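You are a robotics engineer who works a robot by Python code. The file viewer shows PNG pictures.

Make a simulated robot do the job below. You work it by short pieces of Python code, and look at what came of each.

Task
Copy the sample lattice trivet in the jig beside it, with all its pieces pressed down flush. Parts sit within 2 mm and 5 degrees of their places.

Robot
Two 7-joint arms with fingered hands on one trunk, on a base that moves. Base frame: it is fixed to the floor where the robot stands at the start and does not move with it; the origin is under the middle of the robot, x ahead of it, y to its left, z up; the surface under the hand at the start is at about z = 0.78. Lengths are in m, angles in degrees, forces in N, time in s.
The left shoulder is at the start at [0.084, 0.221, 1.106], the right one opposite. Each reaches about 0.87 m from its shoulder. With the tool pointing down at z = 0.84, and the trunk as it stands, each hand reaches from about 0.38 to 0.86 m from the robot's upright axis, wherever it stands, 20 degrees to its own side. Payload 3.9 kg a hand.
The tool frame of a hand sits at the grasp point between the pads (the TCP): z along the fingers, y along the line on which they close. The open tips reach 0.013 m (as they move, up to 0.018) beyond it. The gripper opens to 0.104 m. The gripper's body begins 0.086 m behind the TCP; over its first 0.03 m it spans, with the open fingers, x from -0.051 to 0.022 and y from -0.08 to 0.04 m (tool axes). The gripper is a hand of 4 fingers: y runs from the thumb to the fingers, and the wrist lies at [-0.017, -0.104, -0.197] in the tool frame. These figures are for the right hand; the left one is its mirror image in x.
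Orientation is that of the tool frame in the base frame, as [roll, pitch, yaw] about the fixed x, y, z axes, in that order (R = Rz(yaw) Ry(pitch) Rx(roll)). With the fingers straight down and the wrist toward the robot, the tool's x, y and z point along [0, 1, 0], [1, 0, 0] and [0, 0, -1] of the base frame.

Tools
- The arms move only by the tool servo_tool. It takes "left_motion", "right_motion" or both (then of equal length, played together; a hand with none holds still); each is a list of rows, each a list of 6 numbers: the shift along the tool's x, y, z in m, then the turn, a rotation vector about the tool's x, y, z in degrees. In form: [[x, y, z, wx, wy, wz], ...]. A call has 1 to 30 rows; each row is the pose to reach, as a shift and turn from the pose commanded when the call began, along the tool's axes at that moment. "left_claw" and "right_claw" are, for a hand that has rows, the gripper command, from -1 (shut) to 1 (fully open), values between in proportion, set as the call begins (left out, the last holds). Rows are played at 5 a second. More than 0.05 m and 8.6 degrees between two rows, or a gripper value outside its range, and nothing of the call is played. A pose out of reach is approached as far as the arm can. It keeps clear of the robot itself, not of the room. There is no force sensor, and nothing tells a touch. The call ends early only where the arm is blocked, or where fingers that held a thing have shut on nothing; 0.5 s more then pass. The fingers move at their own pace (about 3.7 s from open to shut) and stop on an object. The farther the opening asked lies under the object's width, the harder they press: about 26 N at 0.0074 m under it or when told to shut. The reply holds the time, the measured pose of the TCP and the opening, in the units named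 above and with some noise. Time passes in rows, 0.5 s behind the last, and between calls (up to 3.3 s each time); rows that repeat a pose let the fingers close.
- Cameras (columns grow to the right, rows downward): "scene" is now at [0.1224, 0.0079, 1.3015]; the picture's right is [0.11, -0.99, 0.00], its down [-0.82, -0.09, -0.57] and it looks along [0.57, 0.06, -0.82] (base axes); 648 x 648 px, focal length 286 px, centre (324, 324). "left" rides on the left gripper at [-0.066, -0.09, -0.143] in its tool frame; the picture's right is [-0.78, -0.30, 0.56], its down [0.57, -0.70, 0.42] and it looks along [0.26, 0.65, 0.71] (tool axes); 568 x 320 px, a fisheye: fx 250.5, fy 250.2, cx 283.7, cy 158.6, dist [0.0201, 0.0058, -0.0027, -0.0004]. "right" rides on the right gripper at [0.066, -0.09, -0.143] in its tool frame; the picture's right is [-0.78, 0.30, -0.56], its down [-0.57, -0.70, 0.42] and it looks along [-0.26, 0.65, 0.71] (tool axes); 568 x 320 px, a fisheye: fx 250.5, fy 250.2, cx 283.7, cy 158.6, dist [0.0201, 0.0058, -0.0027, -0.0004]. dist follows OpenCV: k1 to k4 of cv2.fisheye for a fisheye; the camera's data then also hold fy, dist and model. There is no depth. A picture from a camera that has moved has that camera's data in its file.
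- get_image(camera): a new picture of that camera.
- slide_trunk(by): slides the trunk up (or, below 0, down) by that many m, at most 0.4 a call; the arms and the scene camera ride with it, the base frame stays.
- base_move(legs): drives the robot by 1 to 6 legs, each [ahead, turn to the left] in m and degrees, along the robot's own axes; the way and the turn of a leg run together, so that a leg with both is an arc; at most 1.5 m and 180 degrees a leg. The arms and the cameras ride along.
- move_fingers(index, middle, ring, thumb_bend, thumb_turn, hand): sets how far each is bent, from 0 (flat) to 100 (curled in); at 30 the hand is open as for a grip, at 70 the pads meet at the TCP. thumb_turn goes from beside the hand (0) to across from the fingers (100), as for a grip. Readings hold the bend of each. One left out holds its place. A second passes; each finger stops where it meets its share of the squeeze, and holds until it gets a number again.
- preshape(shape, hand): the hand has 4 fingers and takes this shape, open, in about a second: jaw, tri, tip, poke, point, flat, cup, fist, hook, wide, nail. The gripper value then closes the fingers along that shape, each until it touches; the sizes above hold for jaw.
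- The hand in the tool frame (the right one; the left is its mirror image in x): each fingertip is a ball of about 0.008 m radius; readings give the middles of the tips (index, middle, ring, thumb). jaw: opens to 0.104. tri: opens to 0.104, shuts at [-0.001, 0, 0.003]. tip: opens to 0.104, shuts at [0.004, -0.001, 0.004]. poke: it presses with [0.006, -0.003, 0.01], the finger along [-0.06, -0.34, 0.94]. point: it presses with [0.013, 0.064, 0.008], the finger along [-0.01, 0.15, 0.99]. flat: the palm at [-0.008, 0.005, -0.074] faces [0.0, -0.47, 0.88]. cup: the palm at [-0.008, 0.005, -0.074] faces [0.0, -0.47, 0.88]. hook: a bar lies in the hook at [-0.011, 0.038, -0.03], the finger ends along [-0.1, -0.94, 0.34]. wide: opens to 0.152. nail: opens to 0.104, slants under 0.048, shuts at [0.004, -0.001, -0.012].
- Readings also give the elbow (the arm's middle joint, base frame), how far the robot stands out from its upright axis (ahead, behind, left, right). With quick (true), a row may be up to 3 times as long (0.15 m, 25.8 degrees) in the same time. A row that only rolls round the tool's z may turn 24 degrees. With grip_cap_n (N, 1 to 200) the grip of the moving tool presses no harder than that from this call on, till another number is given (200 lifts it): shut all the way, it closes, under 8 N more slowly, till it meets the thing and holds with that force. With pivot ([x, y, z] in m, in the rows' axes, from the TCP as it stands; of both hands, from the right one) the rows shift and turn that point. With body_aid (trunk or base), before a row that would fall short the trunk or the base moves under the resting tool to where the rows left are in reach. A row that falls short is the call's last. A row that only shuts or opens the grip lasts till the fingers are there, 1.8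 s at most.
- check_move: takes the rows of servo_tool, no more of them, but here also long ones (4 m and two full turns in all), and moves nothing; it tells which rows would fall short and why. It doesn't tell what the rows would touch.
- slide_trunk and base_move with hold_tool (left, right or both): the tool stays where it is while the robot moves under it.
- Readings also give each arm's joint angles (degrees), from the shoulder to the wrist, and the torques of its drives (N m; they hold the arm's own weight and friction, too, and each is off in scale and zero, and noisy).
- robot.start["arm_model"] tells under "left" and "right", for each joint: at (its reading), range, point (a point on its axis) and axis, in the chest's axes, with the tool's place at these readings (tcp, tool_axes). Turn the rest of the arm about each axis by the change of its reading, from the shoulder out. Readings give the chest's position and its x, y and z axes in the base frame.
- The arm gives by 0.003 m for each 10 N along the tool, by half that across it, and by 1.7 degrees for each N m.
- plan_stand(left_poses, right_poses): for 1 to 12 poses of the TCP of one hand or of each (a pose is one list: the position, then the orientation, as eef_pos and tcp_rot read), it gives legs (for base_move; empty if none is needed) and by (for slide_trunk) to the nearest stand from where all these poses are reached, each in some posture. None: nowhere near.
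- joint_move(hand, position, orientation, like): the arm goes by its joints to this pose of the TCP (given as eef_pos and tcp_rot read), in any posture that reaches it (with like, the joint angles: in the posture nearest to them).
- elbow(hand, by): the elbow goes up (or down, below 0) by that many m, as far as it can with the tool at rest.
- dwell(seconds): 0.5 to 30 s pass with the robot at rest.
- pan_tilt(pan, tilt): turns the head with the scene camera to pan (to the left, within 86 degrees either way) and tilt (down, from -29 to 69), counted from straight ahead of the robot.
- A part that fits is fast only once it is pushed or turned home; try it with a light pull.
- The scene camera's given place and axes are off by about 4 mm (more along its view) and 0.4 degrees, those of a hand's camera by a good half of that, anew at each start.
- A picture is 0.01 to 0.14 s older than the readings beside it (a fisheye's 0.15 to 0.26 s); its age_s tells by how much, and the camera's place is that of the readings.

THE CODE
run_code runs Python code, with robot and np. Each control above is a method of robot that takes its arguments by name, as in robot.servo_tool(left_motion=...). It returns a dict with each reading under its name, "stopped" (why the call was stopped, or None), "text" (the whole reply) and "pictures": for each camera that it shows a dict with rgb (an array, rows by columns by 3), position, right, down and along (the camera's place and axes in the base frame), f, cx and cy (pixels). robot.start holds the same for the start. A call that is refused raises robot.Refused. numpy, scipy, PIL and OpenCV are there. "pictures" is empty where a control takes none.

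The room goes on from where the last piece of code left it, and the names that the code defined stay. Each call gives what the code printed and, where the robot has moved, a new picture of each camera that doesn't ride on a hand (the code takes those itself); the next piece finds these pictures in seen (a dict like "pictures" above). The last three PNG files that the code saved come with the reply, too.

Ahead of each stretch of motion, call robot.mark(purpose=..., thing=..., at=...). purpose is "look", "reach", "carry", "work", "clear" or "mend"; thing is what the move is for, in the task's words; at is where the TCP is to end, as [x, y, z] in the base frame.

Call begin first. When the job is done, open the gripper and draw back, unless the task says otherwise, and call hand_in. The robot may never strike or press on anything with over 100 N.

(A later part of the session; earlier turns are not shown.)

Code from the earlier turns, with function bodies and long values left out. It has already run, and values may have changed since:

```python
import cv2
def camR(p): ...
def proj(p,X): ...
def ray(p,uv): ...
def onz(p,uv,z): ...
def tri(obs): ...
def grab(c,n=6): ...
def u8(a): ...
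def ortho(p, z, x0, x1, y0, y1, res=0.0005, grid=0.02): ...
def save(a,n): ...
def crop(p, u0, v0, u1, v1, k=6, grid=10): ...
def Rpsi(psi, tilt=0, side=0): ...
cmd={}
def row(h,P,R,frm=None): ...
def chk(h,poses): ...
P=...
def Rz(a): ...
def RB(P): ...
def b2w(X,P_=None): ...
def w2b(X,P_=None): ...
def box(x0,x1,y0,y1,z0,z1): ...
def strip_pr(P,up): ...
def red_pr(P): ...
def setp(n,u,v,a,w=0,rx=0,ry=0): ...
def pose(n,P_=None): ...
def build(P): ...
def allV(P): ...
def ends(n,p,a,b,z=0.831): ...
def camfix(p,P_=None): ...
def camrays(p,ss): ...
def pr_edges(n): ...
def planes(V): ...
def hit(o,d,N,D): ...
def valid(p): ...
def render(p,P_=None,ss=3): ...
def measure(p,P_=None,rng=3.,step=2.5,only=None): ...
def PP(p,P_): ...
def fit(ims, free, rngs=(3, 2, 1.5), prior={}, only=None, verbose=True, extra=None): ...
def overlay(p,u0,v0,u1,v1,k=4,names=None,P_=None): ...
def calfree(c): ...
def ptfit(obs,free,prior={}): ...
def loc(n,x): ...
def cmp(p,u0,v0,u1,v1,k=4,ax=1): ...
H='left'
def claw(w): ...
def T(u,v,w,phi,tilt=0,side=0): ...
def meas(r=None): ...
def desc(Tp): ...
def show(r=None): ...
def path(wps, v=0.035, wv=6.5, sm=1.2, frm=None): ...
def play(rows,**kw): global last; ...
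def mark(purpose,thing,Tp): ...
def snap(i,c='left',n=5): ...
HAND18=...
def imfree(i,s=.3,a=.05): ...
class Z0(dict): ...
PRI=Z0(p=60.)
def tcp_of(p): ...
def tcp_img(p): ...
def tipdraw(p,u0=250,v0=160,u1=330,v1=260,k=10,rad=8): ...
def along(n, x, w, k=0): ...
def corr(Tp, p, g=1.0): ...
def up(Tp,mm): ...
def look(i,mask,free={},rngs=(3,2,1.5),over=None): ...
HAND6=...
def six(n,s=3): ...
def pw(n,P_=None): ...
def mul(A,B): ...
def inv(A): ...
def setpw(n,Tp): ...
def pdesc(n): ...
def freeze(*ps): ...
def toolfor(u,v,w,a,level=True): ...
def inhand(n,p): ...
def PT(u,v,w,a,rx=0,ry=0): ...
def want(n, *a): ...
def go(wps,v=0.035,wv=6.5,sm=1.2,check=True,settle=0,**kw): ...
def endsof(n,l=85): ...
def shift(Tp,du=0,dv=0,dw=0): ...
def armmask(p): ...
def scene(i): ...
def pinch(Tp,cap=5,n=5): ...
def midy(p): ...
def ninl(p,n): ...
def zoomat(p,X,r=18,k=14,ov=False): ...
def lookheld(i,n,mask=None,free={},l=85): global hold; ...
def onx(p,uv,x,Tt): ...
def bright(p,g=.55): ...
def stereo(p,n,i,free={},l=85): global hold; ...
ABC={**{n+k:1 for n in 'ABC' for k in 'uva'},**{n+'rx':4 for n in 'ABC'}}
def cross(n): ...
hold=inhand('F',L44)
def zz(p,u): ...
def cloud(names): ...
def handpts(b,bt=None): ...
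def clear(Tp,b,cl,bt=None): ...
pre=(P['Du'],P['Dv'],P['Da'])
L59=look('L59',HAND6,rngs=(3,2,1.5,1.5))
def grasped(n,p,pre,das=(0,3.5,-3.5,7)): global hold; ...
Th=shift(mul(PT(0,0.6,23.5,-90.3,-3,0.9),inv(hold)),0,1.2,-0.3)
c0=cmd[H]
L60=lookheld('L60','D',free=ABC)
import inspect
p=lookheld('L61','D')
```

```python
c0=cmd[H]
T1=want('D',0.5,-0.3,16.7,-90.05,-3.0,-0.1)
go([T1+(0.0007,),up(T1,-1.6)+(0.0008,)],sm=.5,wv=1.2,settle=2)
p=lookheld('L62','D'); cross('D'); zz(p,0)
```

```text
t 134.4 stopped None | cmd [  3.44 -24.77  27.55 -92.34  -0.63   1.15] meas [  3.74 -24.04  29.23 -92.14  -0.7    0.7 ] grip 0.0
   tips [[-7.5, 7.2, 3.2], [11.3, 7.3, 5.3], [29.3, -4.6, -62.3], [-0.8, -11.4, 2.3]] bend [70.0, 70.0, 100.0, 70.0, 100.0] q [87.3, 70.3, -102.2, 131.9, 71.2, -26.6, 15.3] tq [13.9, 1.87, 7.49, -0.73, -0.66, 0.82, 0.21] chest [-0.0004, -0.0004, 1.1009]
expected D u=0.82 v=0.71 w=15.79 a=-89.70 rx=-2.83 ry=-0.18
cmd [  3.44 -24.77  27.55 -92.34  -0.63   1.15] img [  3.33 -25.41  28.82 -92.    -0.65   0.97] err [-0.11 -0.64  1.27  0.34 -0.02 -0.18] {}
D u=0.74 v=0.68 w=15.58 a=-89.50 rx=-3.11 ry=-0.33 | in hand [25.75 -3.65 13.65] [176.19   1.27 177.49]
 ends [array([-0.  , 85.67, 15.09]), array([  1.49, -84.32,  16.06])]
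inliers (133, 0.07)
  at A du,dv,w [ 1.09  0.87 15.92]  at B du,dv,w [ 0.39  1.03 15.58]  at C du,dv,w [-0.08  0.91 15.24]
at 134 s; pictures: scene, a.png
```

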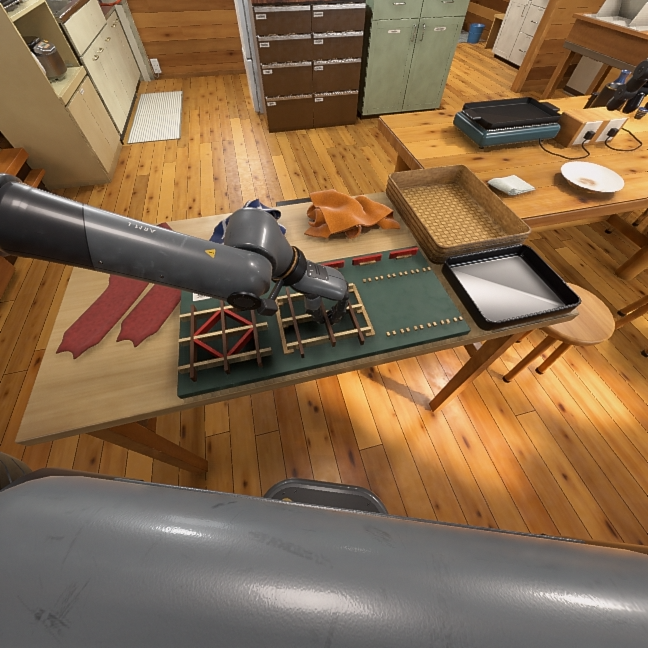

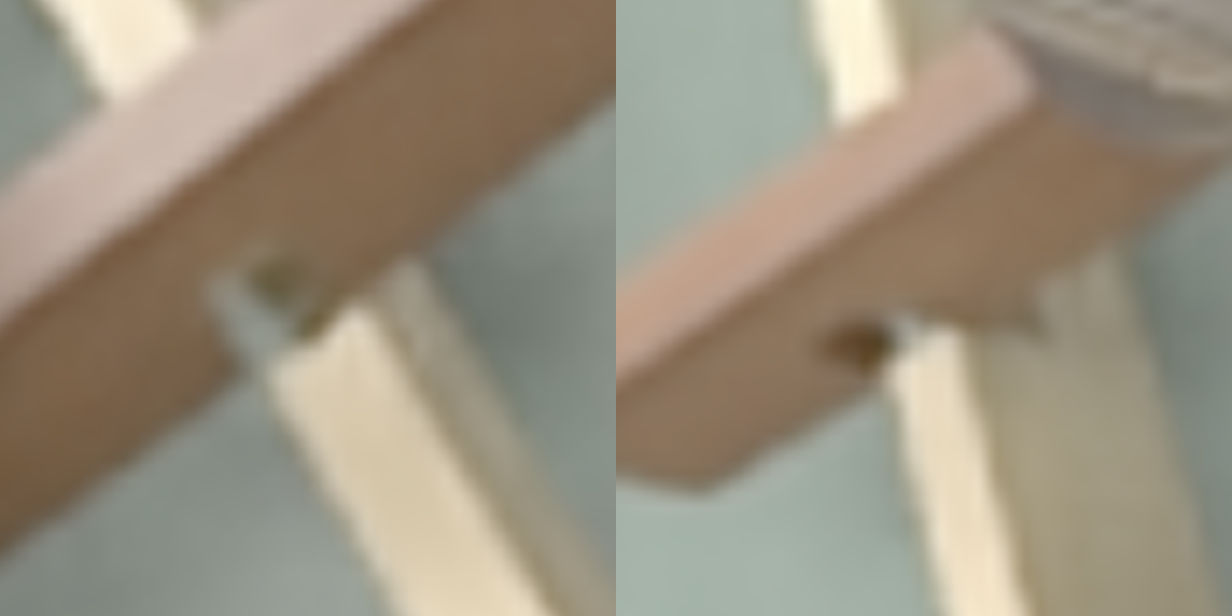

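```python
print(ABC)
P0=dict(P)
s=stereo(p,'D','S20',free=ABC); cross('D')
for n in 'ABCEF': print(pdesc(n))
```

```text
{'Au': 1, 'Av': 1, 'Aa': 1, 'Bu': 1, 'Bv': 1, 'Ba': 1, 'Cu': 1, 'Cv': 1, 'Ca': 1, 'Arx': 4, 'Brx': 4, 'Crx': 4}
stereo {'Au': 0.24, 'Av': -60.1, 'Aa': 180.04, 'Bu': 0.32, 'Bv': -0.33, 'Ba': 179.98, 'Cu': 0.25, 'Cv': 59.97, 'Ca': 0.05, 'Arx': 1.7, 'Brx': -0.03, 'Crx': 0.47}
D u=0.80 v=1.13 w=15.37 a=-89.64 rx=-2.99 ry=-0.46 | in hand [25.72 -3.72 13.51] [176.22   1.34 177.54]
 ends [array([ 0.27, 86.13, 14.69]), array([  1.33, -83.86,  16.05])]
  at A du,dv,w [ 0.94  0.77 15.85]  at B du,dv,w [ 0.48  1.47 15.37]  at C du,dv,w [ 0.18  1.28 14.89]
A u=0.24 v=-60.10 w=0.00 a=180.04 rx=1.70 ry=0.00
B u=0.32 v=-0.33 w=0.00 a=179.98 rx=-0.03 ry=0.00
C u=0.25 v=59.97 w=0.00 a=0.05 rx=0.47 ry=0.00
E u=60.20 v=0.05 w=0.00 a=-90.03 rx=0.00 ry=0.00
F u=-59.55 v=-0.20 w=0.00 a=-90.03 rx=0.00 ry=0.00
at 134 s; pictures: none, as the robot has not moved
```

```python
T1=want('D',0.3,0.1,10.2,-89.95,-1.3,-0.6)
Tm=want('D',0.4,0.3,14.3,-89.9,-2.6,-0.5)
go([Tm+(0.0008,),T1+(0.0012,)],sm=.5,wv=.8,settle=2)
p=lookheld('L63','D'); cross('D'); zz(p,0)
```

```text
t 136.3 stopped None | cmd [  2.44 -25.79  22.51 -92.63  -2.33   1.09] meas [  1.84 -25.68  23.63 -92.57  -2.1    0.9 ] grip 0.0
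   tips [[-7.5, 7.2, 3.2], [11.2, 6.2, 4.5], [29.3, -4.6, -62.3], [-0.8, -11.4, 2.3]] bend [70.0, 70.0, 100.0, 70.0, 100.0] q [85.6, 71.0, -102.4, 132.1, 68.8, -24.8, 15.3] tq [12.86, 1.12, 7.31, -0.81, -0.62, 0.84, 0.33] chest [-0.0004, -0.0004, 1.1009]
expected D u=-0.34 v=-0.27 w=9.90 a=-90.18 rx=-1.68 ry=-0.49
cmd [  2.44 -25.79  22.51 -92.63  -2.33   1.09] img [  1.73 -26.33  23.11 -92.63  -2.06   0.93] err [-0.71 -0.54  0.6   0.    0.27 -0.16] {}
D u=-1.26 v=-0.21 w=10.51 a=-89.18 rx=-1.15 ry=-0.16 | in hand [25.75 -4.63 12.86] [176.73   0.97 176.55]
 ends [array([-2.47, 84.78, 10.27]), array([ -0.04, -85.2 ,  10.76])]
inliers (124, 0.07)
  at A du,dv,w [-0.64 -0.42 10.69]  at B du,dv,w [-1.58  0.12 10.51]  at C du,dv,w [-2.37 -0.11 10.34]
at 136 s; pictures: scene, a.png
```

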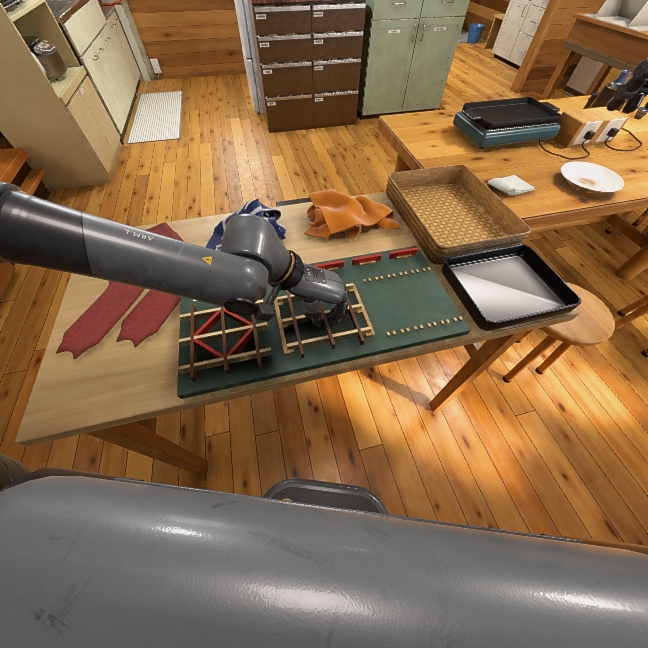

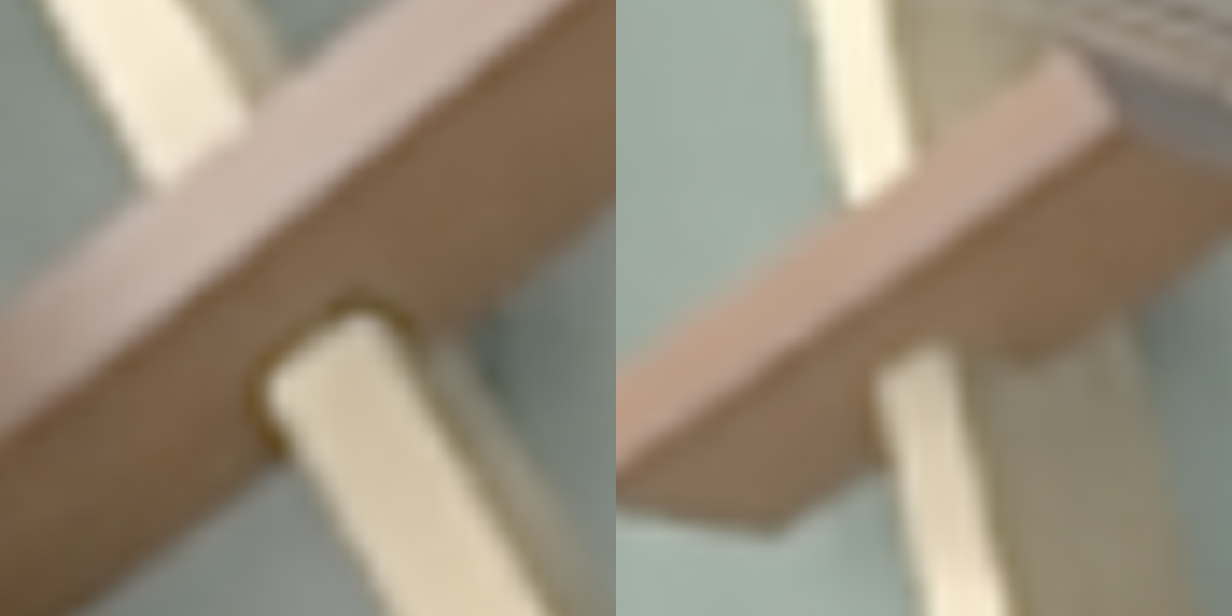

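```python
s=stereo(p,'D','S21'); cross('D')
cl=cloud(['A','B','C','E','F'])
print(clear(tcp_img(p),9.3,cl))
print(clear(up(tcp_img(p),-9),9.3,cl))
save(cv2.resize(bright(p,.5)['rgb'][100:320,150:450],None,fx=4,fy=4,interpolation=cv2.INTER_CUBIC),'b.png')
```

```text
stereo {}
D u=-1.24 v=-0.21 w=10.51 a=-89.17 rx=-1.09 ry=-0.15 | in hand [25.75 -4.61 12.86] [176.79   0.95 176.54]
 ends [array([-2.47, 84.78, 10.29]), array([ -0.  , -85.21,  10.73])]
  at A du,dv,w [-0.6  -0.42 10.66]  at B du,dv,w [-1.56  0.12 10.51]  at C du,dv,w [-2.36 -0.11 10.36]
 idx 14.7(A) mat 11.1; mid 5.4(B) mat 11.3; th 14.9(B) mat 11.6;
 idx 13.6(A) mat 2.1; mid 5.2(B) mat 2.3; th 14.1(B) mat 2.6;
at 136 s; pictures: b.png
```

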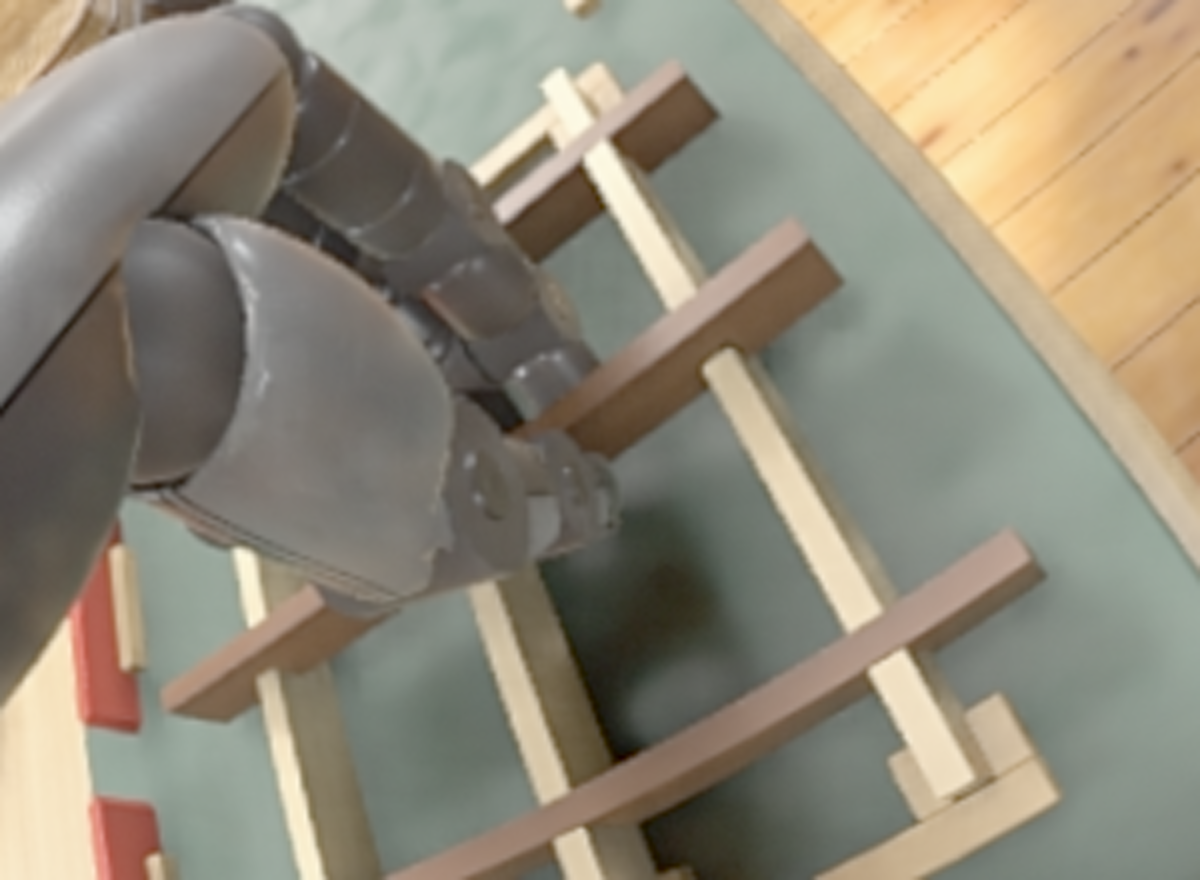

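```python
T1=want('D',0.25,-0.15,9.2,-89.98,-1.1,-0.4)
T2=want('D',0.45,-0.15,7.6,-90.03,-1.1,-0.4)
go([T1+(0.0006,),T2+(0.0006,)],sm=.4,wv=.4,settle=2)
p=lookheld('L64','D'); cross('D'); zz(p,0)
```

```text
t 138.2 stopped None | cmd [  3.75 -25.72  19.71 -93.49  -2.34   0.83] meas [  3.84 -26.32  20.93 -93.67  -2.5    0.8 ] grip 0.0
   tips [[-7.5, 7.2, 3.2], [10.6, 6.2, 3.8], [29.3, -4.6, -62.3], [-0.1, -11.6, 4.3]] bend [70.0, 70.0, 100.0, 70.0, 100.0] q [85.7, 70.5, -102.7, 131.6, 70.2, -23.9, 13.3] tq [13.23, 0.61, 7.17, -0.28, -0.53, 1.21, 0.3] chest [-0.0006, -0.0001, 1.1009]
expected D u=0.81 v=-0.54 w=7.90 a=-90.06 rx=-0.50 ry=-0.15
cmd [  3.75 -25.72  19.71 -93.49  -2.34   0.83] img [  3.23 -26.69  20.54 -93.52  -2.64   0.96] err [-0.52 -0.97  0.83 -0.03 -0.3   0.13] {}
D u=0.05 v=-0.60 w=8.39 a=-90.40 rx=-0.62 ry=-0.54 | in hand [25.64 -5.33 12.34] [176.69   1.35 176.85]
 ends [array([ 0.64, 84.39,  7.59]), array([ -0.54, -85.6 ,   9.19])]
inliers (124, 0.1)
  at A du,dv,w [-0.6  -0.76  8.96]  at B du,dv,w [-0.27 -0.27  8.39]  at C du,dv,w [ 0.22 -0.52  7.83]
at 138 s; pictures: scene, a.png
```

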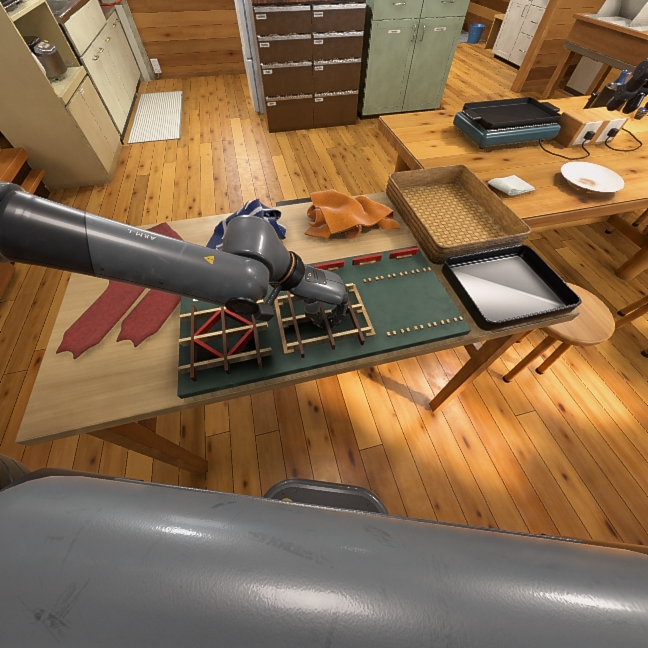

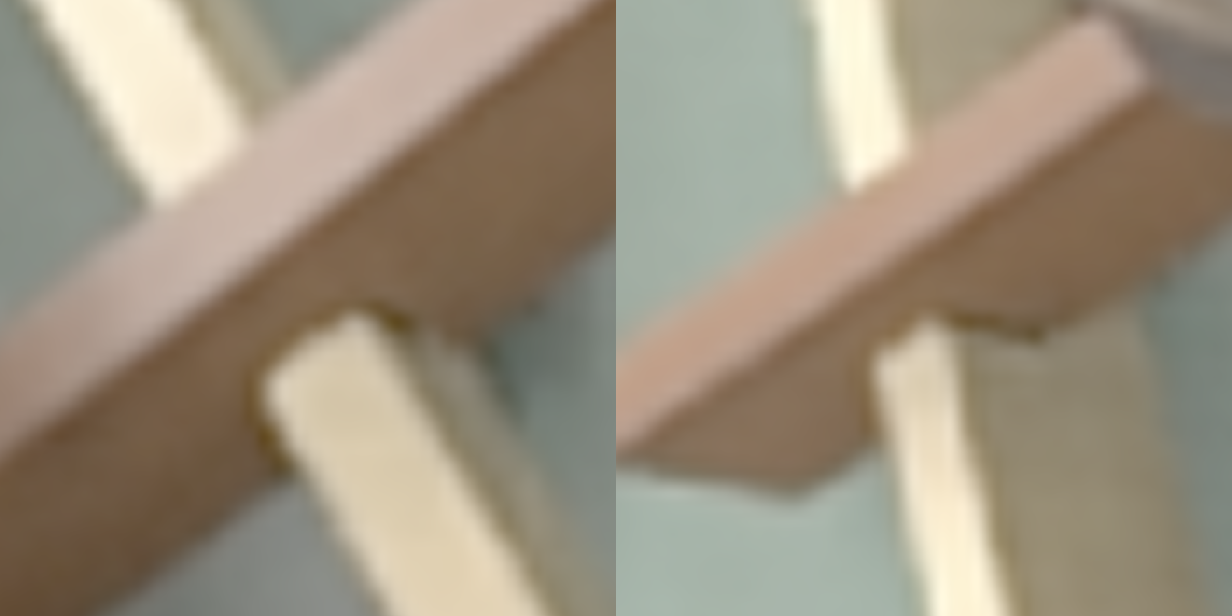

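```python
T1=want('D',0.65,0.0,7.2,-89.9,-0.7,-0.4)
go([T1+(0.0004,)],sm=.4,wv=.25,settle=2)
p=lookheld('L65','D'); cross('D'); zz(p,0)
```

```text
t 139.7 stopped None | cmd [  4.58 -25.11  18.45 -92.99  -2.25   0.97] meas [  4.25 -25.52  19.43 -93.07  -2.5    0.9 ] grip 0.0
   tips [[-6.7, 7.0, 4.6], [10.6, 6.2, 3.8], [29.3, -4.6, -62.3], [-0.5, -12.3, 3.8]] bend [70.0, 70.0, 100.0, 70.0, 100.0] q [85.0, 70.5, -102.5, 131.6, 68.8, -24.0, 14.6] tq [12.64, 0.62, 7.47, -0.94, -0.59, 1.12, 0.28] chest [-0.0005, -0.0002, 1.1009]
expected D u=0.04 v=-0.07 w=6.84 a=-90.04 rx=-0.69 ry=-0.66
cmd [  4.58 -25.11  18.45 -92.99  -2.25   0.97] img [  3.43 -26.07  18.96 -93.15  -2.6    0.87] err [-1.15 -0.96  0.51 -0.16 -0.35 -0.1 ] {}
D u=0.38 v=-0.11 w=5.80 a=-90.30 rx=-0.58 ry=-1.68 | in hand [25.55 -5.06 13.34] [176.78   2.41 177.08]
 ends [array([ 0.83, 84.86,  3.31]), array([ -0.07, -85.07,   8.28])]
inliers (122, 0.11)
  at A du,dv,w [-0.17 -0.2   7.55]  at B du,dv,w [0.06 0.22 5.8 ]  at C du,dv,w [ 0.44 -0.07  4.04]
at 140 s; pictures: scene, a.png
```

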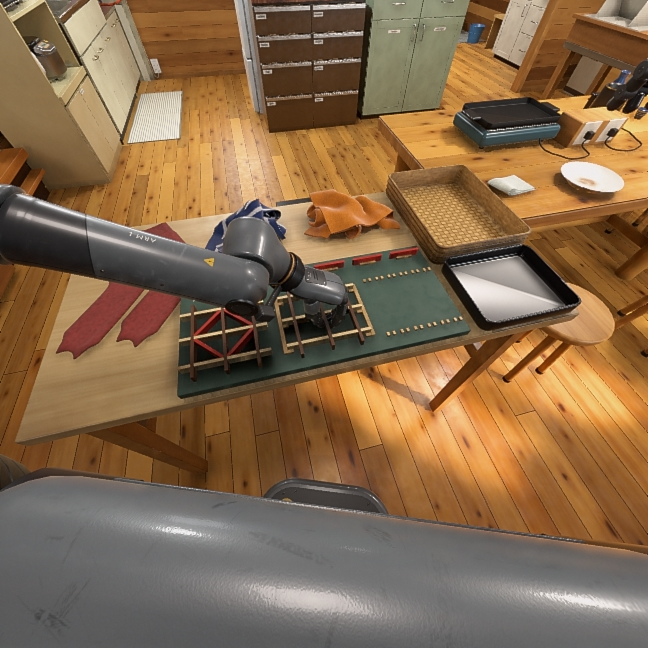

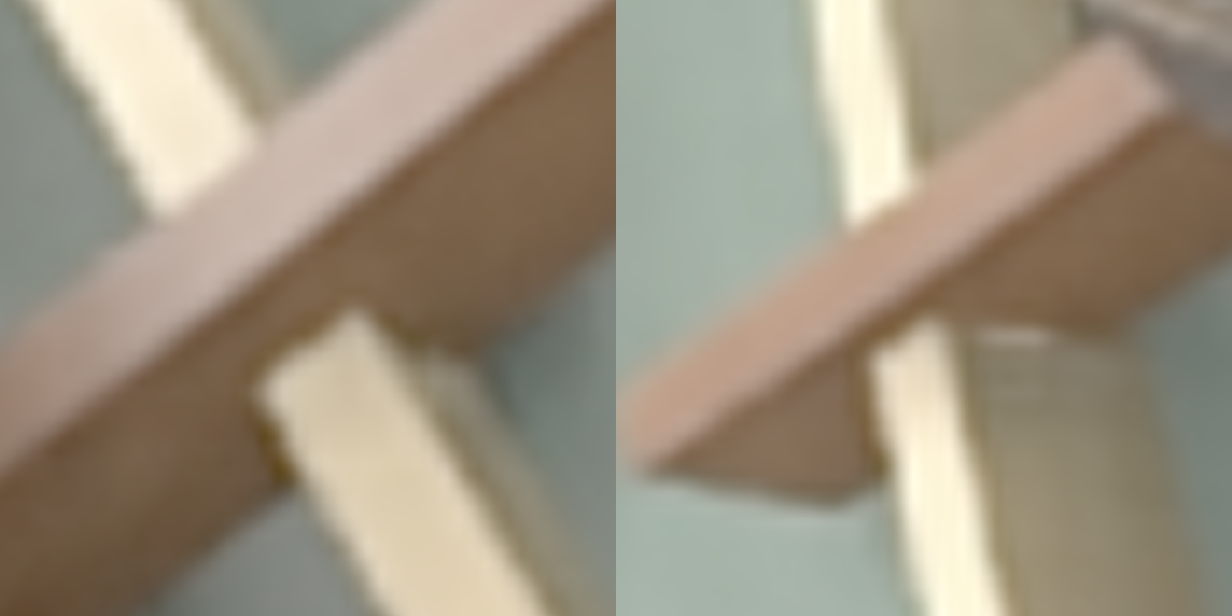

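```python
T1=want('D',0.35,-0.15,0.8,-90.1,-0.4,-0.4); print(desc(T1))
mark('work','third dark strip',T1)
go([T1+(0.0015,)],sm=.7,wv=.6,settle=1)
p=lookheld('L66','D'); cross('D'); zz(p,0)
```

```text
[  4.6  -25.42  12.91 -92.84  -2.36   2.25]
t 141.2 stopped None | cmd [  4.6  -25.42  12.91 -92.84  -2.36   2.25] meas [  2.52 -25.3   14.63 -93.1   -2.1    1.9 ] grip 0.0
   tips [[-7.2, 7.4, 3.7], [11.3, 6.8, 3.8], [29.3, -4.6, -62.3], [1.5, -11.3, 2.8]] bend [70.0, 70.0, 100.0, 70.0, 100.0] q [83.5, 70.2, -102.3, 131.6, 64.5, -24.6, 16.9] tq [13.03, 1.57, 7.18, -0.19, -0.57, 1.09, 0.27] chest [-0.0006, -0.0002, 1.1009]
expected D u=-0.24 v=-0.13 w=1.09 a=-90.31 rx=-0.89 ry=-0.69
cmd [  4.6  -25.42  12.91 -92.84  -2.36   2.25] img [  2.93 -26.23  13.66 -93.19  -2.28   1.87] err [-1.67 -0.81  0.75 -0.35  0.08 -0.38] {}
D u=0.72 v=0.26 w=1.52 a=-90.22 rx=0.47 ry=1.10 | in hand [25.92 -4.16 12.84] [178.1    0.65 177.08]
 ends [array([ 1.05, 85.24,  3.15]), array([  0.39, -84.73,  -0.12])]
inliers (133, 0.08)
  at A du,dv,w [0.25 0.36 0.36]  at B du,dv,w [0.4  0.59 1.52]  at C du,dv,w [0.7  0.29 2.67]
at 141 s; pictures: scene, a.png
```

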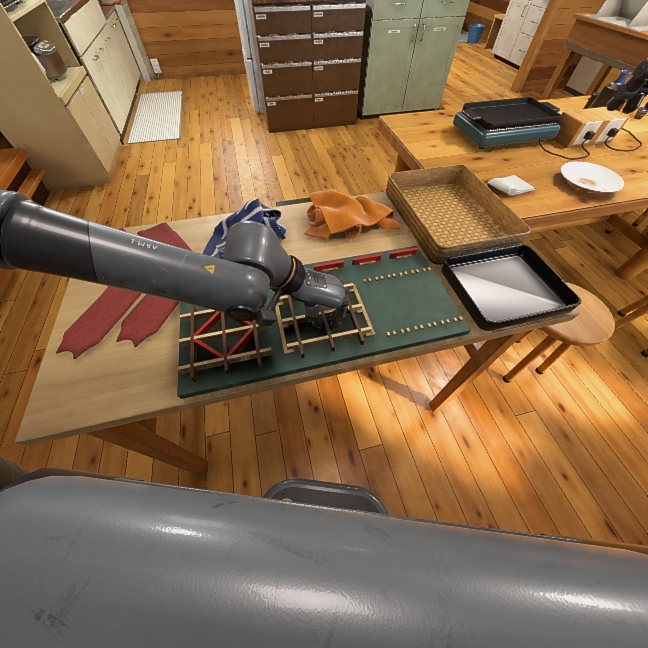

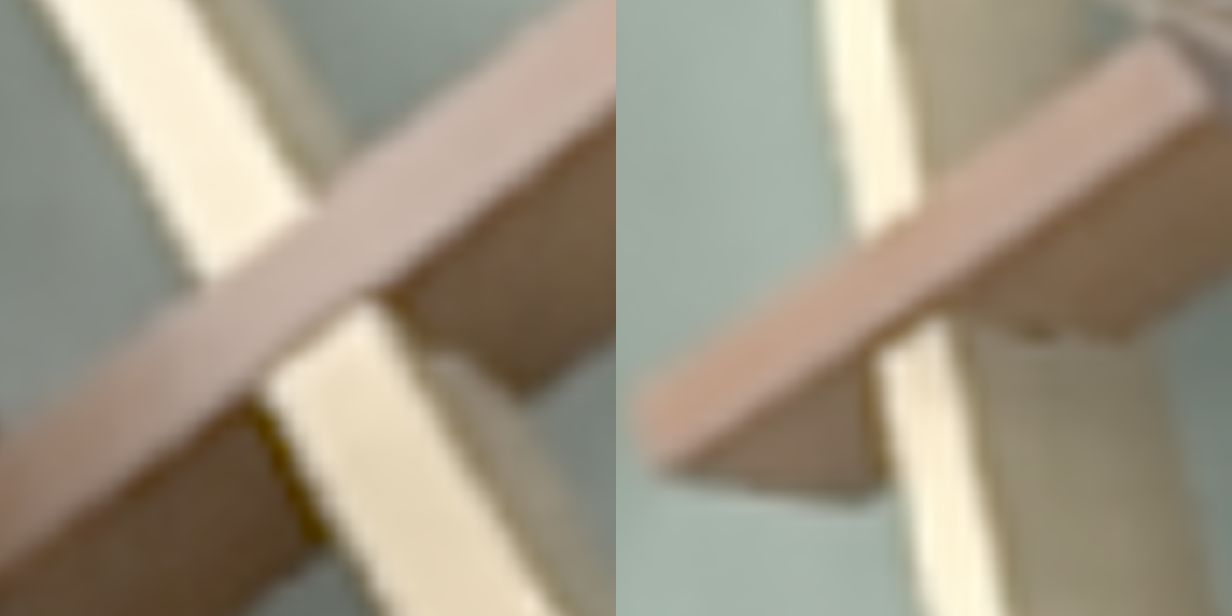

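```python
for n in ('R1','R2','R3','R4'): print(pdesc(n))
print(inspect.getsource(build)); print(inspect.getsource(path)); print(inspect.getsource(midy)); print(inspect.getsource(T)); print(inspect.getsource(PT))
print({k:round(v,2) for k,v in P.items() if not (k[0] in 'LS' and k[1].isdigit())})
```

```text
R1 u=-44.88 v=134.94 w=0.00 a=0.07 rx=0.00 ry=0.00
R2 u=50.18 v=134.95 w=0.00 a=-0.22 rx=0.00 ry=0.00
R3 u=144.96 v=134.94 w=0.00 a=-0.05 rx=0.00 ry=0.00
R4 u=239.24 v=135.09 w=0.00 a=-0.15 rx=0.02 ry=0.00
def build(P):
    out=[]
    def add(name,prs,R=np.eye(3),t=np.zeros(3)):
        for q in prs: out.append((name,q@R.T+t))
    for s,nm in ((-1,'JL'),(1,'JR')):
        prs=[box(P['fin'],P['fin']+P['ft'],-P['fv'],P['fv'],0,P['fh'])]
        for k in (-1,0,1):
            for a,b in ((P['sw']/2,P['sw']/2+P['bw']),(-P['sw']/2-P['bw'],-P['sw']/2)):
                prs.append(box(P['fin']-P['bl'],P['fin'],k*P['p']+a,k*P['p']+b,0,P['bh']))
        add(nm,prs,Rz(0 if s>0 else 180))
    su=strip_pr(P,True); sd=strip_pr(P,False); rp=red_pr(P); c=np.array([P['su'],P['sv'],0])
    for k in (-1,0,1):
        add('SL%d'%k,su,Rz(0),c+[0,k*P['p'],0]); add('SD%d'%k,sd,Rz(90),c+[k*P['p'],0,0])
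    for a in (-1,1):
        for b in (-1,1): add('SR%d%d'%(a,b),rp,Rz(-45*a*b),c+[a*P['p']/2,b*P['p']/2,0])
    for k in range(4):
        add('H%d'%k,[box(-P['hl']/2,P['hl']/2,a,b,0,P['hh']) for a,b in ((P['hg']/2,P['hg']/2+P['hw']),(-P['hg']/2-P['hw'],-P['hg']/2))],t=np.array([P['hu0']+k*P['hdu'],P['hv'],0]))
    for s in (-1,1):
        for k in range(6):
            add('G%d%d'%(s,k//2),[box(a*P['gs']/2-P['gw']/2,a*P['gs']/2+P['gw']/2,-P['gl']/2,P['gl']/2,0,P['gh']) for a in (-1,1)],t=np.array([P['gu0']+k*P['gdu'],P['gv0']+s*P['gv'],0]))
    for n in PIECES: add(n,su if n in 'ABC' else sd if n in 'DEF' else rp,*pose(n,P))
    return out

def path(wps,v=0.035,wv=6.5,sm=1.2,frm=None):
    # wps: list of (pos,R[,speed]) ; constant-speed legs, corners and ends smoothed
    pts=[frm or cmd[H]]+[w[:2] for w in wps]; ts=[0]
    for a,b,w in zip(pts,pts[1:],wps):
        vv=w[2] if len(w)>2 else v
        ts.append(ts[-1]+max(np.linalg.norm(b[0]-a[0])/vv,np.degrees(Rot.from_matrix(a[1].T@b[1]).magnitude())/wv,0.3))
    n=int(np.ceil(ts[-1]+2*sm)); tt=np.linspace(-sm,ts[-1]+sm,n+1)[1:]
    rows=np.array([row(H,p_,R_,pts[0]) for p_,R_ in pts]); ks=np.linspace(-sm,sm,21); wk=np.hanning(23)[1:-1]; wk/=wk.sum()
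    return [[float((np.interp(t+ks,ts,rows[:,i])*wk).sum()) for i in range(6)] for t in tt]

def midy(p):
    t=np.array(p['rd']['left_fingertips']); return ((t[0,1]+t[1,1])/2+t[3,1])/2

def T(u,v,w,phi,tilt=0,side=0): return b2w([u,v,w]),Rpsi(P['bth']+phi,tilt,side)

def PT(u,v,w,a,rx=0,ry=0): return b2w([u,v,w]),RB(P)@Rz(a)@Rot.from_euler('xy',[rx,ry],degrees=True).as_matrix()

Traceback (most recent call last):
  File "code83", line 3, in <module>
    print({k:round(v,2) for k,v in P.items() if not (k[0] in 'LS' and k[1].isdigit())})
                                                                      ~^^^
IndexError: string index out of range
at 141 s; pictures: none, as the robot has not moved
```

```python
print({k:round(v,2) for k,v in P.items() if not (k[0] in 'LS' and k[1:2].isdigit())})
Pk=dict(P); setp('D',0.3,-0.15,-90)
cl=cloud(['A','B','C','D','E','F']); P.update(Pk)
for x in (0,1.7,3.5):
  for w in (22,20,18):
    a=45; c=np.array([-29.7,29.85]); ex=-np.array([np.cos(np.radians(a)),np.sin(np.radians(a))]); ey=np.array([-np.sin(np.radians(a)),np.cos(np.radians(a))])
    t=c-x*ex
    print(x,w,clear(T(*t,w,a,-4),9.3,cl),'|',clear(T(*t,w,a,-4),14.5,cl))
for n in ('R1','R2','R3','R4'):
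    print(n,robot.check_move(left_motion=[row(H,*up(cmd[H],35)),row(H,*T(*along(n,1.7,40),-4)),row(H,*T(*along(n,1.7,15),-4))])['text'][:200])
```

```text
{'bx': 477.0, 'by': 46.83, 'bz': 798.67, 'bth': 20.53, 'p': 60.0, 'L': 170.05, 't': 5.9, 'H': 17.57, 'nw': 6.38, 'nd': 9.05, 'fin': 85.56, 'ft': 7.22, 'fh': 5.47, 'fv': 69.66, 'bl': 11.29, 'bw': 6.29, 'sw': 6.99, 'bh': 5.6, 'su': -200.03, 'sv': -0.08, 'rl': 75.7, 'rt': 5.91, 'rH': 17.58, 'hl': 39.53, 'hw': 5.25, 'hg': 8.96, 'hh': 5.43, 'hu0': -44.95, 'hdu': 94.91, 'hv': 135.87, 'gu0': 124.97, 'gdu': 29.91, 'gv': 74.88, 'gv0': 0.06, 'gs': 12.6, 'gw': 4.99, 'gl': 7.69, 'gh': 5.56, 'Au': 0.24, 'Av': -60.1, 'Aa': 180.04, 'Aw': 0, 'Arx': 1.7, 'Ary': 0, 'Bu': 0.32, 'Bv': -0.33, 'Ba': 179.98, 'Bw': 0, 'Brx': -0.03, 'Bry': 0, 'Cu': 0.25, 'Cv': 59.97, 'Ca': 0.05, 'Cw': 0, 'Crx': 0.47, 'Cry': 0, 'Du': 0.72, 'Dv': 0.26, 'Da': -90.22, 'Dw': 1.52, 'Drx': 0.47, 'Dry': 1.1, 'Eu': 60.2, 'Ev': 0.05, 'Ea': -90.03, 'Ew': 0, 'Erx': 0, 'Ery': 0, 'Fu': -59.55, 'Fv': -0.2, 'Fa': -90.03, 'Fw': 0, 'Frx': 0, 'Fry': 0, 'R1u': -44.88, 'R1v': 134.94, 'R1a': 0.07, 'R1w': 0, 'R1rx': 0, 'R1ry': 0, 'R2u': 50.18, 'R2v': 134.95, 'R2a': -0.22, 'R2w': 0, 'R2rx': 0, 'R2ry': 0, 'R3u': 144.96, 'R3v': 134.94, 'R3a': -0.05, 'R3w': 0, 'R3rx': 0, 'R3ry': 0, 'R4u': 239.24, 'R4v': 135.09, 'R4a': -0.15, 'R4w': 0, 'R4rx': 0.02, 'R4ry': 0, 'scenex': np.float64(0.48), 'sceney': np.float64(4.08), 'scenez': np.float64(9.85), 'scenea': 0.34, 'sceneb': -0.32, 'scenec': 0.33, 'leftx': np.float64(0.52), 'lefty': np.float64(-0.53), 'leftz': np.float64(0.1), 'lefta': 0.02, 'leftb': -0.01, 'leftc': -0.26, 'rightx': np.float64(-0.79), 'righty': np.float64(-1.09), 'rightz': np.float64(1.96), 'righta': -0.1, 'rightb': 0.11, 'rightc': -0.17, 'scenef': 0.0, 'leftf': -0.11, 'rightf':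 0.0}
0 22  idx 4.8(C) mat 10.6; mid 2.4(F) mat 10.5; th 9.2(D) mat 10.1; |  idx 3.2(C) mat 11.0; mid 0.1(F) mat 10.9; th 7.2(D) mat 9.7;
0 20  idx 3.0(C) mat 8.6; mid 1.0(F) mat 8.5; th 7.4(D) mat 8.1; |  idx 2.1(C) mat 9.0; mid -1.3(F) mat 8.9; th 5.3(D) mat 7.7;
0 18  idx 1.4(C) mat 6.6; mid -0.4(F) mat 6.5; th 5.8(D) mat 6.1; |  idx 0.7(C) mat 7.0; mid -2.7(F) mat 6.9; th 3.5(D) mat 5.7;
1.7 22  idx 4.6(C) mat 10.6; mid 3.3(F) mat 10.5; th 8.5(D) mat 10.1; |  idx 2.1(C) mat 11.0; mid 0.9(F) mat 10.9; th 6.5(D) mat 9.7;
1.7 20  idx 2.6(C) mat 8.6; mid 1.6(F) mat 8.5; th 6.9(D) mat 8.1; |  idx 1.1(C) mat 9.0; mid -0.5(F) mat 8.9; th 5.1(D) mat 7.7;
1.7 18  idx 0.7(C) mat 6.6; mid 0.2(F) mat 6.5; th 5.1(D) mat 6.1; |  idx 0.1(C) mat 7.0; mid -1.9(F) mat 6.9; th 3.1(D) mat 5.7;
3.5 22  idx 4.0(C) mat 10.6; mid 3.6(F) mat 10.5; th 8.0(D) mat 10.1; |  idx 1.1(C) mat 11.0; mid 1.8(F) mat 10.9; th 5.4(D) mat 9.7;
3.5 20  idx 2.3(C) mat 8.6; mid 1.6(F) mat 8.5; th 6.1(D) mat 8.1; |  idx 0.0(C) mat 9.0; mid 0.4(F) mat 8.9; th 4.4(D) mat 7.7;
3.5 18  idx 0.6(C) mat 6.6; mid 0.2(F) mat 6.5; th 4.5(D) mat 6.1; |  idx -1.0(C) mat 7.0; mid -1.0(F) mat 6.9; th 2.9(D) mat 5.7;
R1 every row is in reach
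left fingertips at the last pose, as now bent (base frame): [[0.598, 0.131, 0.811], [0.591, 0.148, 0.811], [0.568, 0.159, 0.877], [0.577, 0.132, 0.811]]
R2 every row is in reach
left fingertips at the last pose, as now bent (base frame): [[0.631, 0.042, 0.811], [0.624, 0.059, 0.811], [0.602, 0.071, 0.877], [0.611, 0.043, 0.811]]
R3 every row is in reach
left fingertips at the last pose, as now bent (base frame): [[0.664, -0.047, 0.811], [0.657, -0.03, 0.811], [0.635, -0.018, 0.877], [0.644, -0.046, 0.811]]
R4 every row is in reach
left fingertips at the last pose, as now bent (base frame): [[0.698, -0.135, 0.811], [0.69, -0.118, 0.811], [0.668, -0.106, 0.877], [0.677, -0.134, 0.811]]
at 141 s; pictures: scene
```

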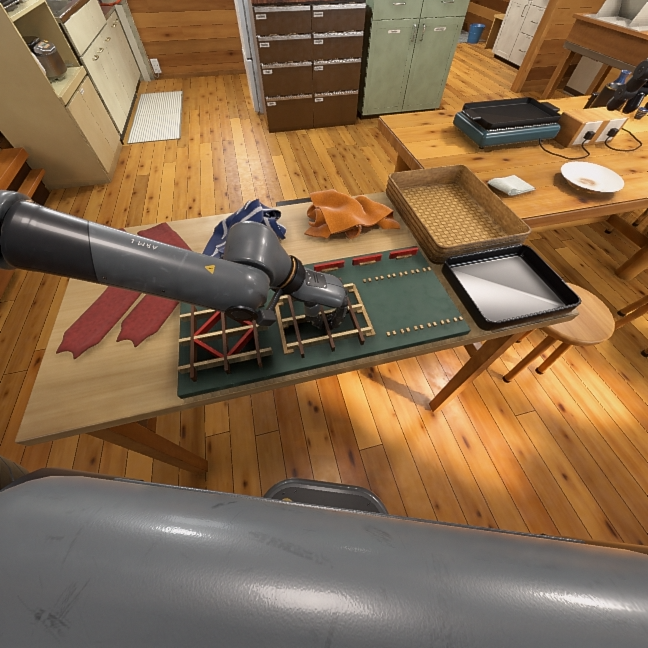

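```python
c0=cmd[H]; mark('clear','third dark strip',up(c0,30))
play([[0]*6],left_claw=claw(13))
setp('D',0.3,-0.15,-90); 
for n in 'ABC': P[n+'rx']=0
Th=T(*along('R1',1.7,36),-4); mark('reach','first red brace',T(*along('R1',1.7,16),-4))
go([shift(c0,-1,0,14)+(0.008,),shift(c0,-1,0,38)+(0.014,),up(Th,12),Th+(0.008,)],settle=1)
p=look('L67',HAND18,{'R1u':1,'R1v':1,'R1a':1}); print(pdesc('R1'))
save(cv2.resize(bright(p,.6)['rgb'],None,fx=2,fy=2,interpolation=cv2.INTER_CUBIC),'b.png')
```

```text
t 142.7 stopped None | cmd [  4.6  -25.42  12.91 -92.84  -2.36   2.25] meas [  3.   -25.15  14.43 -93.2   -2.1    1.9 ] grip 0.0145
   tips [[-7.9, 13.6, 3.6], [11.4, 15.0, 3.7], [30.3, -7.0, -55.4], [0.1, -15.1, 3.3]] bend [65.0, 65.0, 96.0, 64.0, 100.0] q [83.5, 70.1, -102.3, 131.6, 64.5, -24.6, 16.9] tq [13.23, 1.88, 7.33, -0.32, -0.57, 0.87, 0.21] chest [-0.0004, -0.0004, 1.1009]
t 147.4 stopped None | cmd [-43.18 134.94  36.     0.07  -4.    -0.  ] meas [-41.56 133.56  35.63  -0.25  -3.7    0.2 ] grip 0.0145
   tips [[-7.9, 13.6, 3.6], [11.0, 15.1, 3.9], [30.3, -6.9, -53.9], [0.1, -15.1, 3.3]] bend [65.0, 65.0, 95.0, 64.0, 100.0] q [72.7, 60.6, -88.3, 118.4, 37.1, -78.4, 106.2] tq [15.13, 2.46, 7.65, -0.24, -1.03, -0.27, 0.22] chest [-0.0007, 0.0004, 1.1035]
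n [951] med |r| before 1.05 after 0.18
n [1177] med |r| before 0.16 after 0.15
n [1172] med |r| before 0.14 after 0.14
L67_x=-1.48(0.18) L67_y=-0.85(0.20) L67_z=1.39(0.16) L67_a=0.17(0.06) L67_b=-0.25(0.07) L67_c=-0.05(0.04) R1u=-45.14(0.29) R1v=135.24(0.30) R1a=-0.27(0.67)
cmd [-43.18 134.94  36.     0.07  -4.    -0.  ] cam [-42.24 134.19  35.99  -0.23  -3.74   0.24] img [-42.97 135.49  35.71  -0.28  -3.45   0.15]
R1 u=-45.14 v=135.24 w=0.00 a=-0.27 rx=0.00 ry=0.00
at 147 s; pictures: scene, b.png
```

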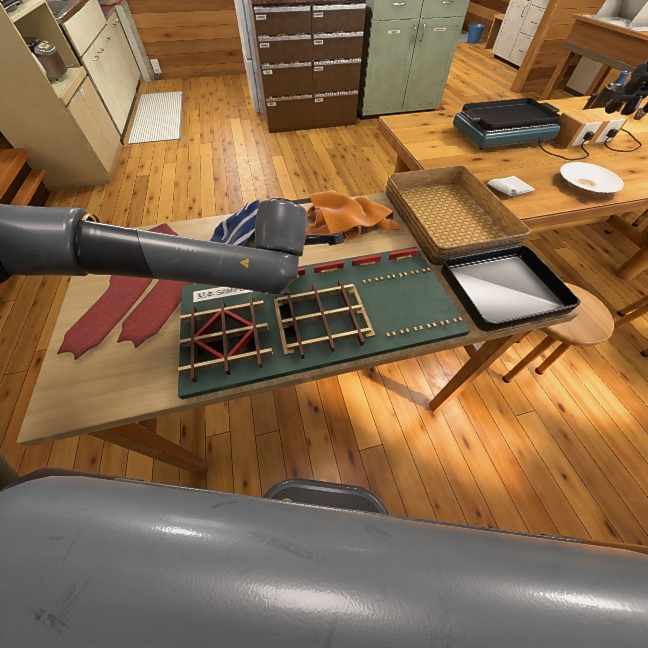

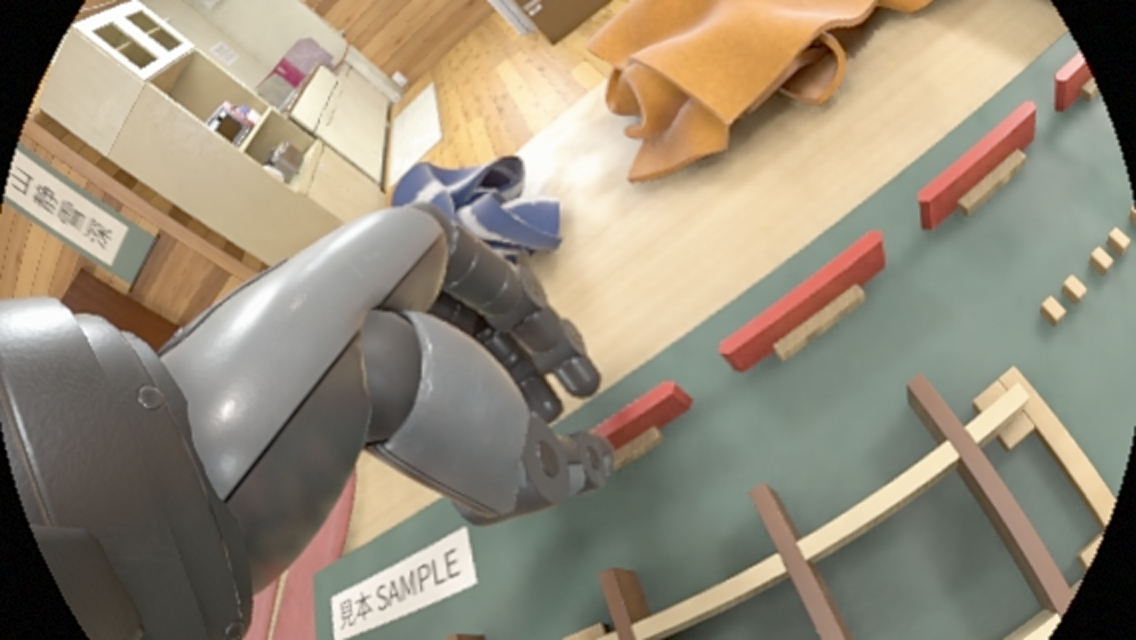

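```python
s=scene('S22')
fit([p,s],{**imfree('L67',1.5,.2),**imfree('S22',2,.2),**six('D',2)},rngs=(2,1.5,1.5),prior=PRI,verbose=False); print(pdesc('D')); cross('D'); freeze(p,s)
setp('D',0.3,-0.15,-90); setp('R1',-45,135.05,0)
Tg=T(-43.3,135.0,16.2,0.1,-4.2)
go([Tg+(0.006,)],settle=1)
play([[0,0,0,0,0,0]],left_claw=-1,grip_cap_n=5)
p=look('L68',HAND6)
grasped('R1',p,(-45,135.05,0)); endsof('R1',37.85)
save(cv2.resize(bright(p,.6)['rgb'][130:270,230:390],None,fx=6,fy=6,interpolation=cv2.INTER_CUBIC),'b.png'); save(overlay(p,230,130,390,270,6),'a.png')
```

```text
D u=0.36 v=-0.14 w=0.18 a=-90.11 rx=-0.18 ry=-0.37
  at A du,dv,w [ 0.01 -0.03  0.56]  at B du,dv,w [0.04 0.19 0.18]  at C du,dv,w [ 0.23 -0.11 -0.21]
t 148.9 stopped None | cmd [-43.3 135.   16.2   0.1  -4.2   0. ] meas [-43.35 133.91  16.13   0.06  -4.1    0.1 ] grip 0.0145
   tips [[-7.9, 13.6, 3.6], [11.0, 15.1, 3.9], [30.3, -6.9, -53.9], [0.1, -15.1, 3.3]] bend [65.0, 65.0, 95.0, 64.0, 100.0] q [70.7, 59.5, -89.3, 117.0, 34.2, -77.6, 107.6] tq [15.55, 2.35, 7.94, -0.47, -0.82, -0.28, 0.22] chest [-0.0008, 0.0004, 1.1035]
t 150.2 stopped None | cmd [-43.3 135.   16.2   0.1  -4.2   0. ] meas [-43.04 134.75  16.83   0.05  -4.2    0.2 ] grip 0.005
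   tips [[-7.8, 8.8, 3.7], [11.2, 11.1, 4.2], [29.9, -7.0, -57.0], [0.7, -9.8, 2.2]] bend [70.0, 67.0, 97.0, 68.0, 100.0] q [70.8, 59.5, -89.3, 117.0, 34.2, -77.6, 107.5] tq [13.53, 1.73, 6.64, 0.4, -0.48, -0.09, 0.16] chest [-0.0007, 0.0004, 1.1035]
n [656] med |r| before 0.68 after 0.30
n [579] med |r| before 0.20 after 0.19
n [552] med |r| before 0.16 after 0.16
L68_x=-1.48(0.22) L68_y=-0.20(0.29) L68_z=-0.64(0.28) L68_a=0.11(0.11) L68_b=-0.23(0.11) L68_c=0.08(0.07)
cmd [-43.3 135.   16.2   0.1  -4.2   0. ] cam [-43.71 133.96  16.4    0.09  -4.27   0.32] img [-44.16 133.54  17.22   0.11  -4.07   0.13]
R1 u=-45.61 v=133.83 w=0.00 a=-1.87 rx=-2.03 ry=0.00 | in hand [ 1.41 -0.93 17.2 ] [ 173.9     0.27 -178.02]
inliers (43, 0.09)
 ends [array([-83.44, 135.06,   0.  ]), array([ -7.78, 132.59,   0.  ])]
at 150 s; pictures: scene, b.png, a.png
```

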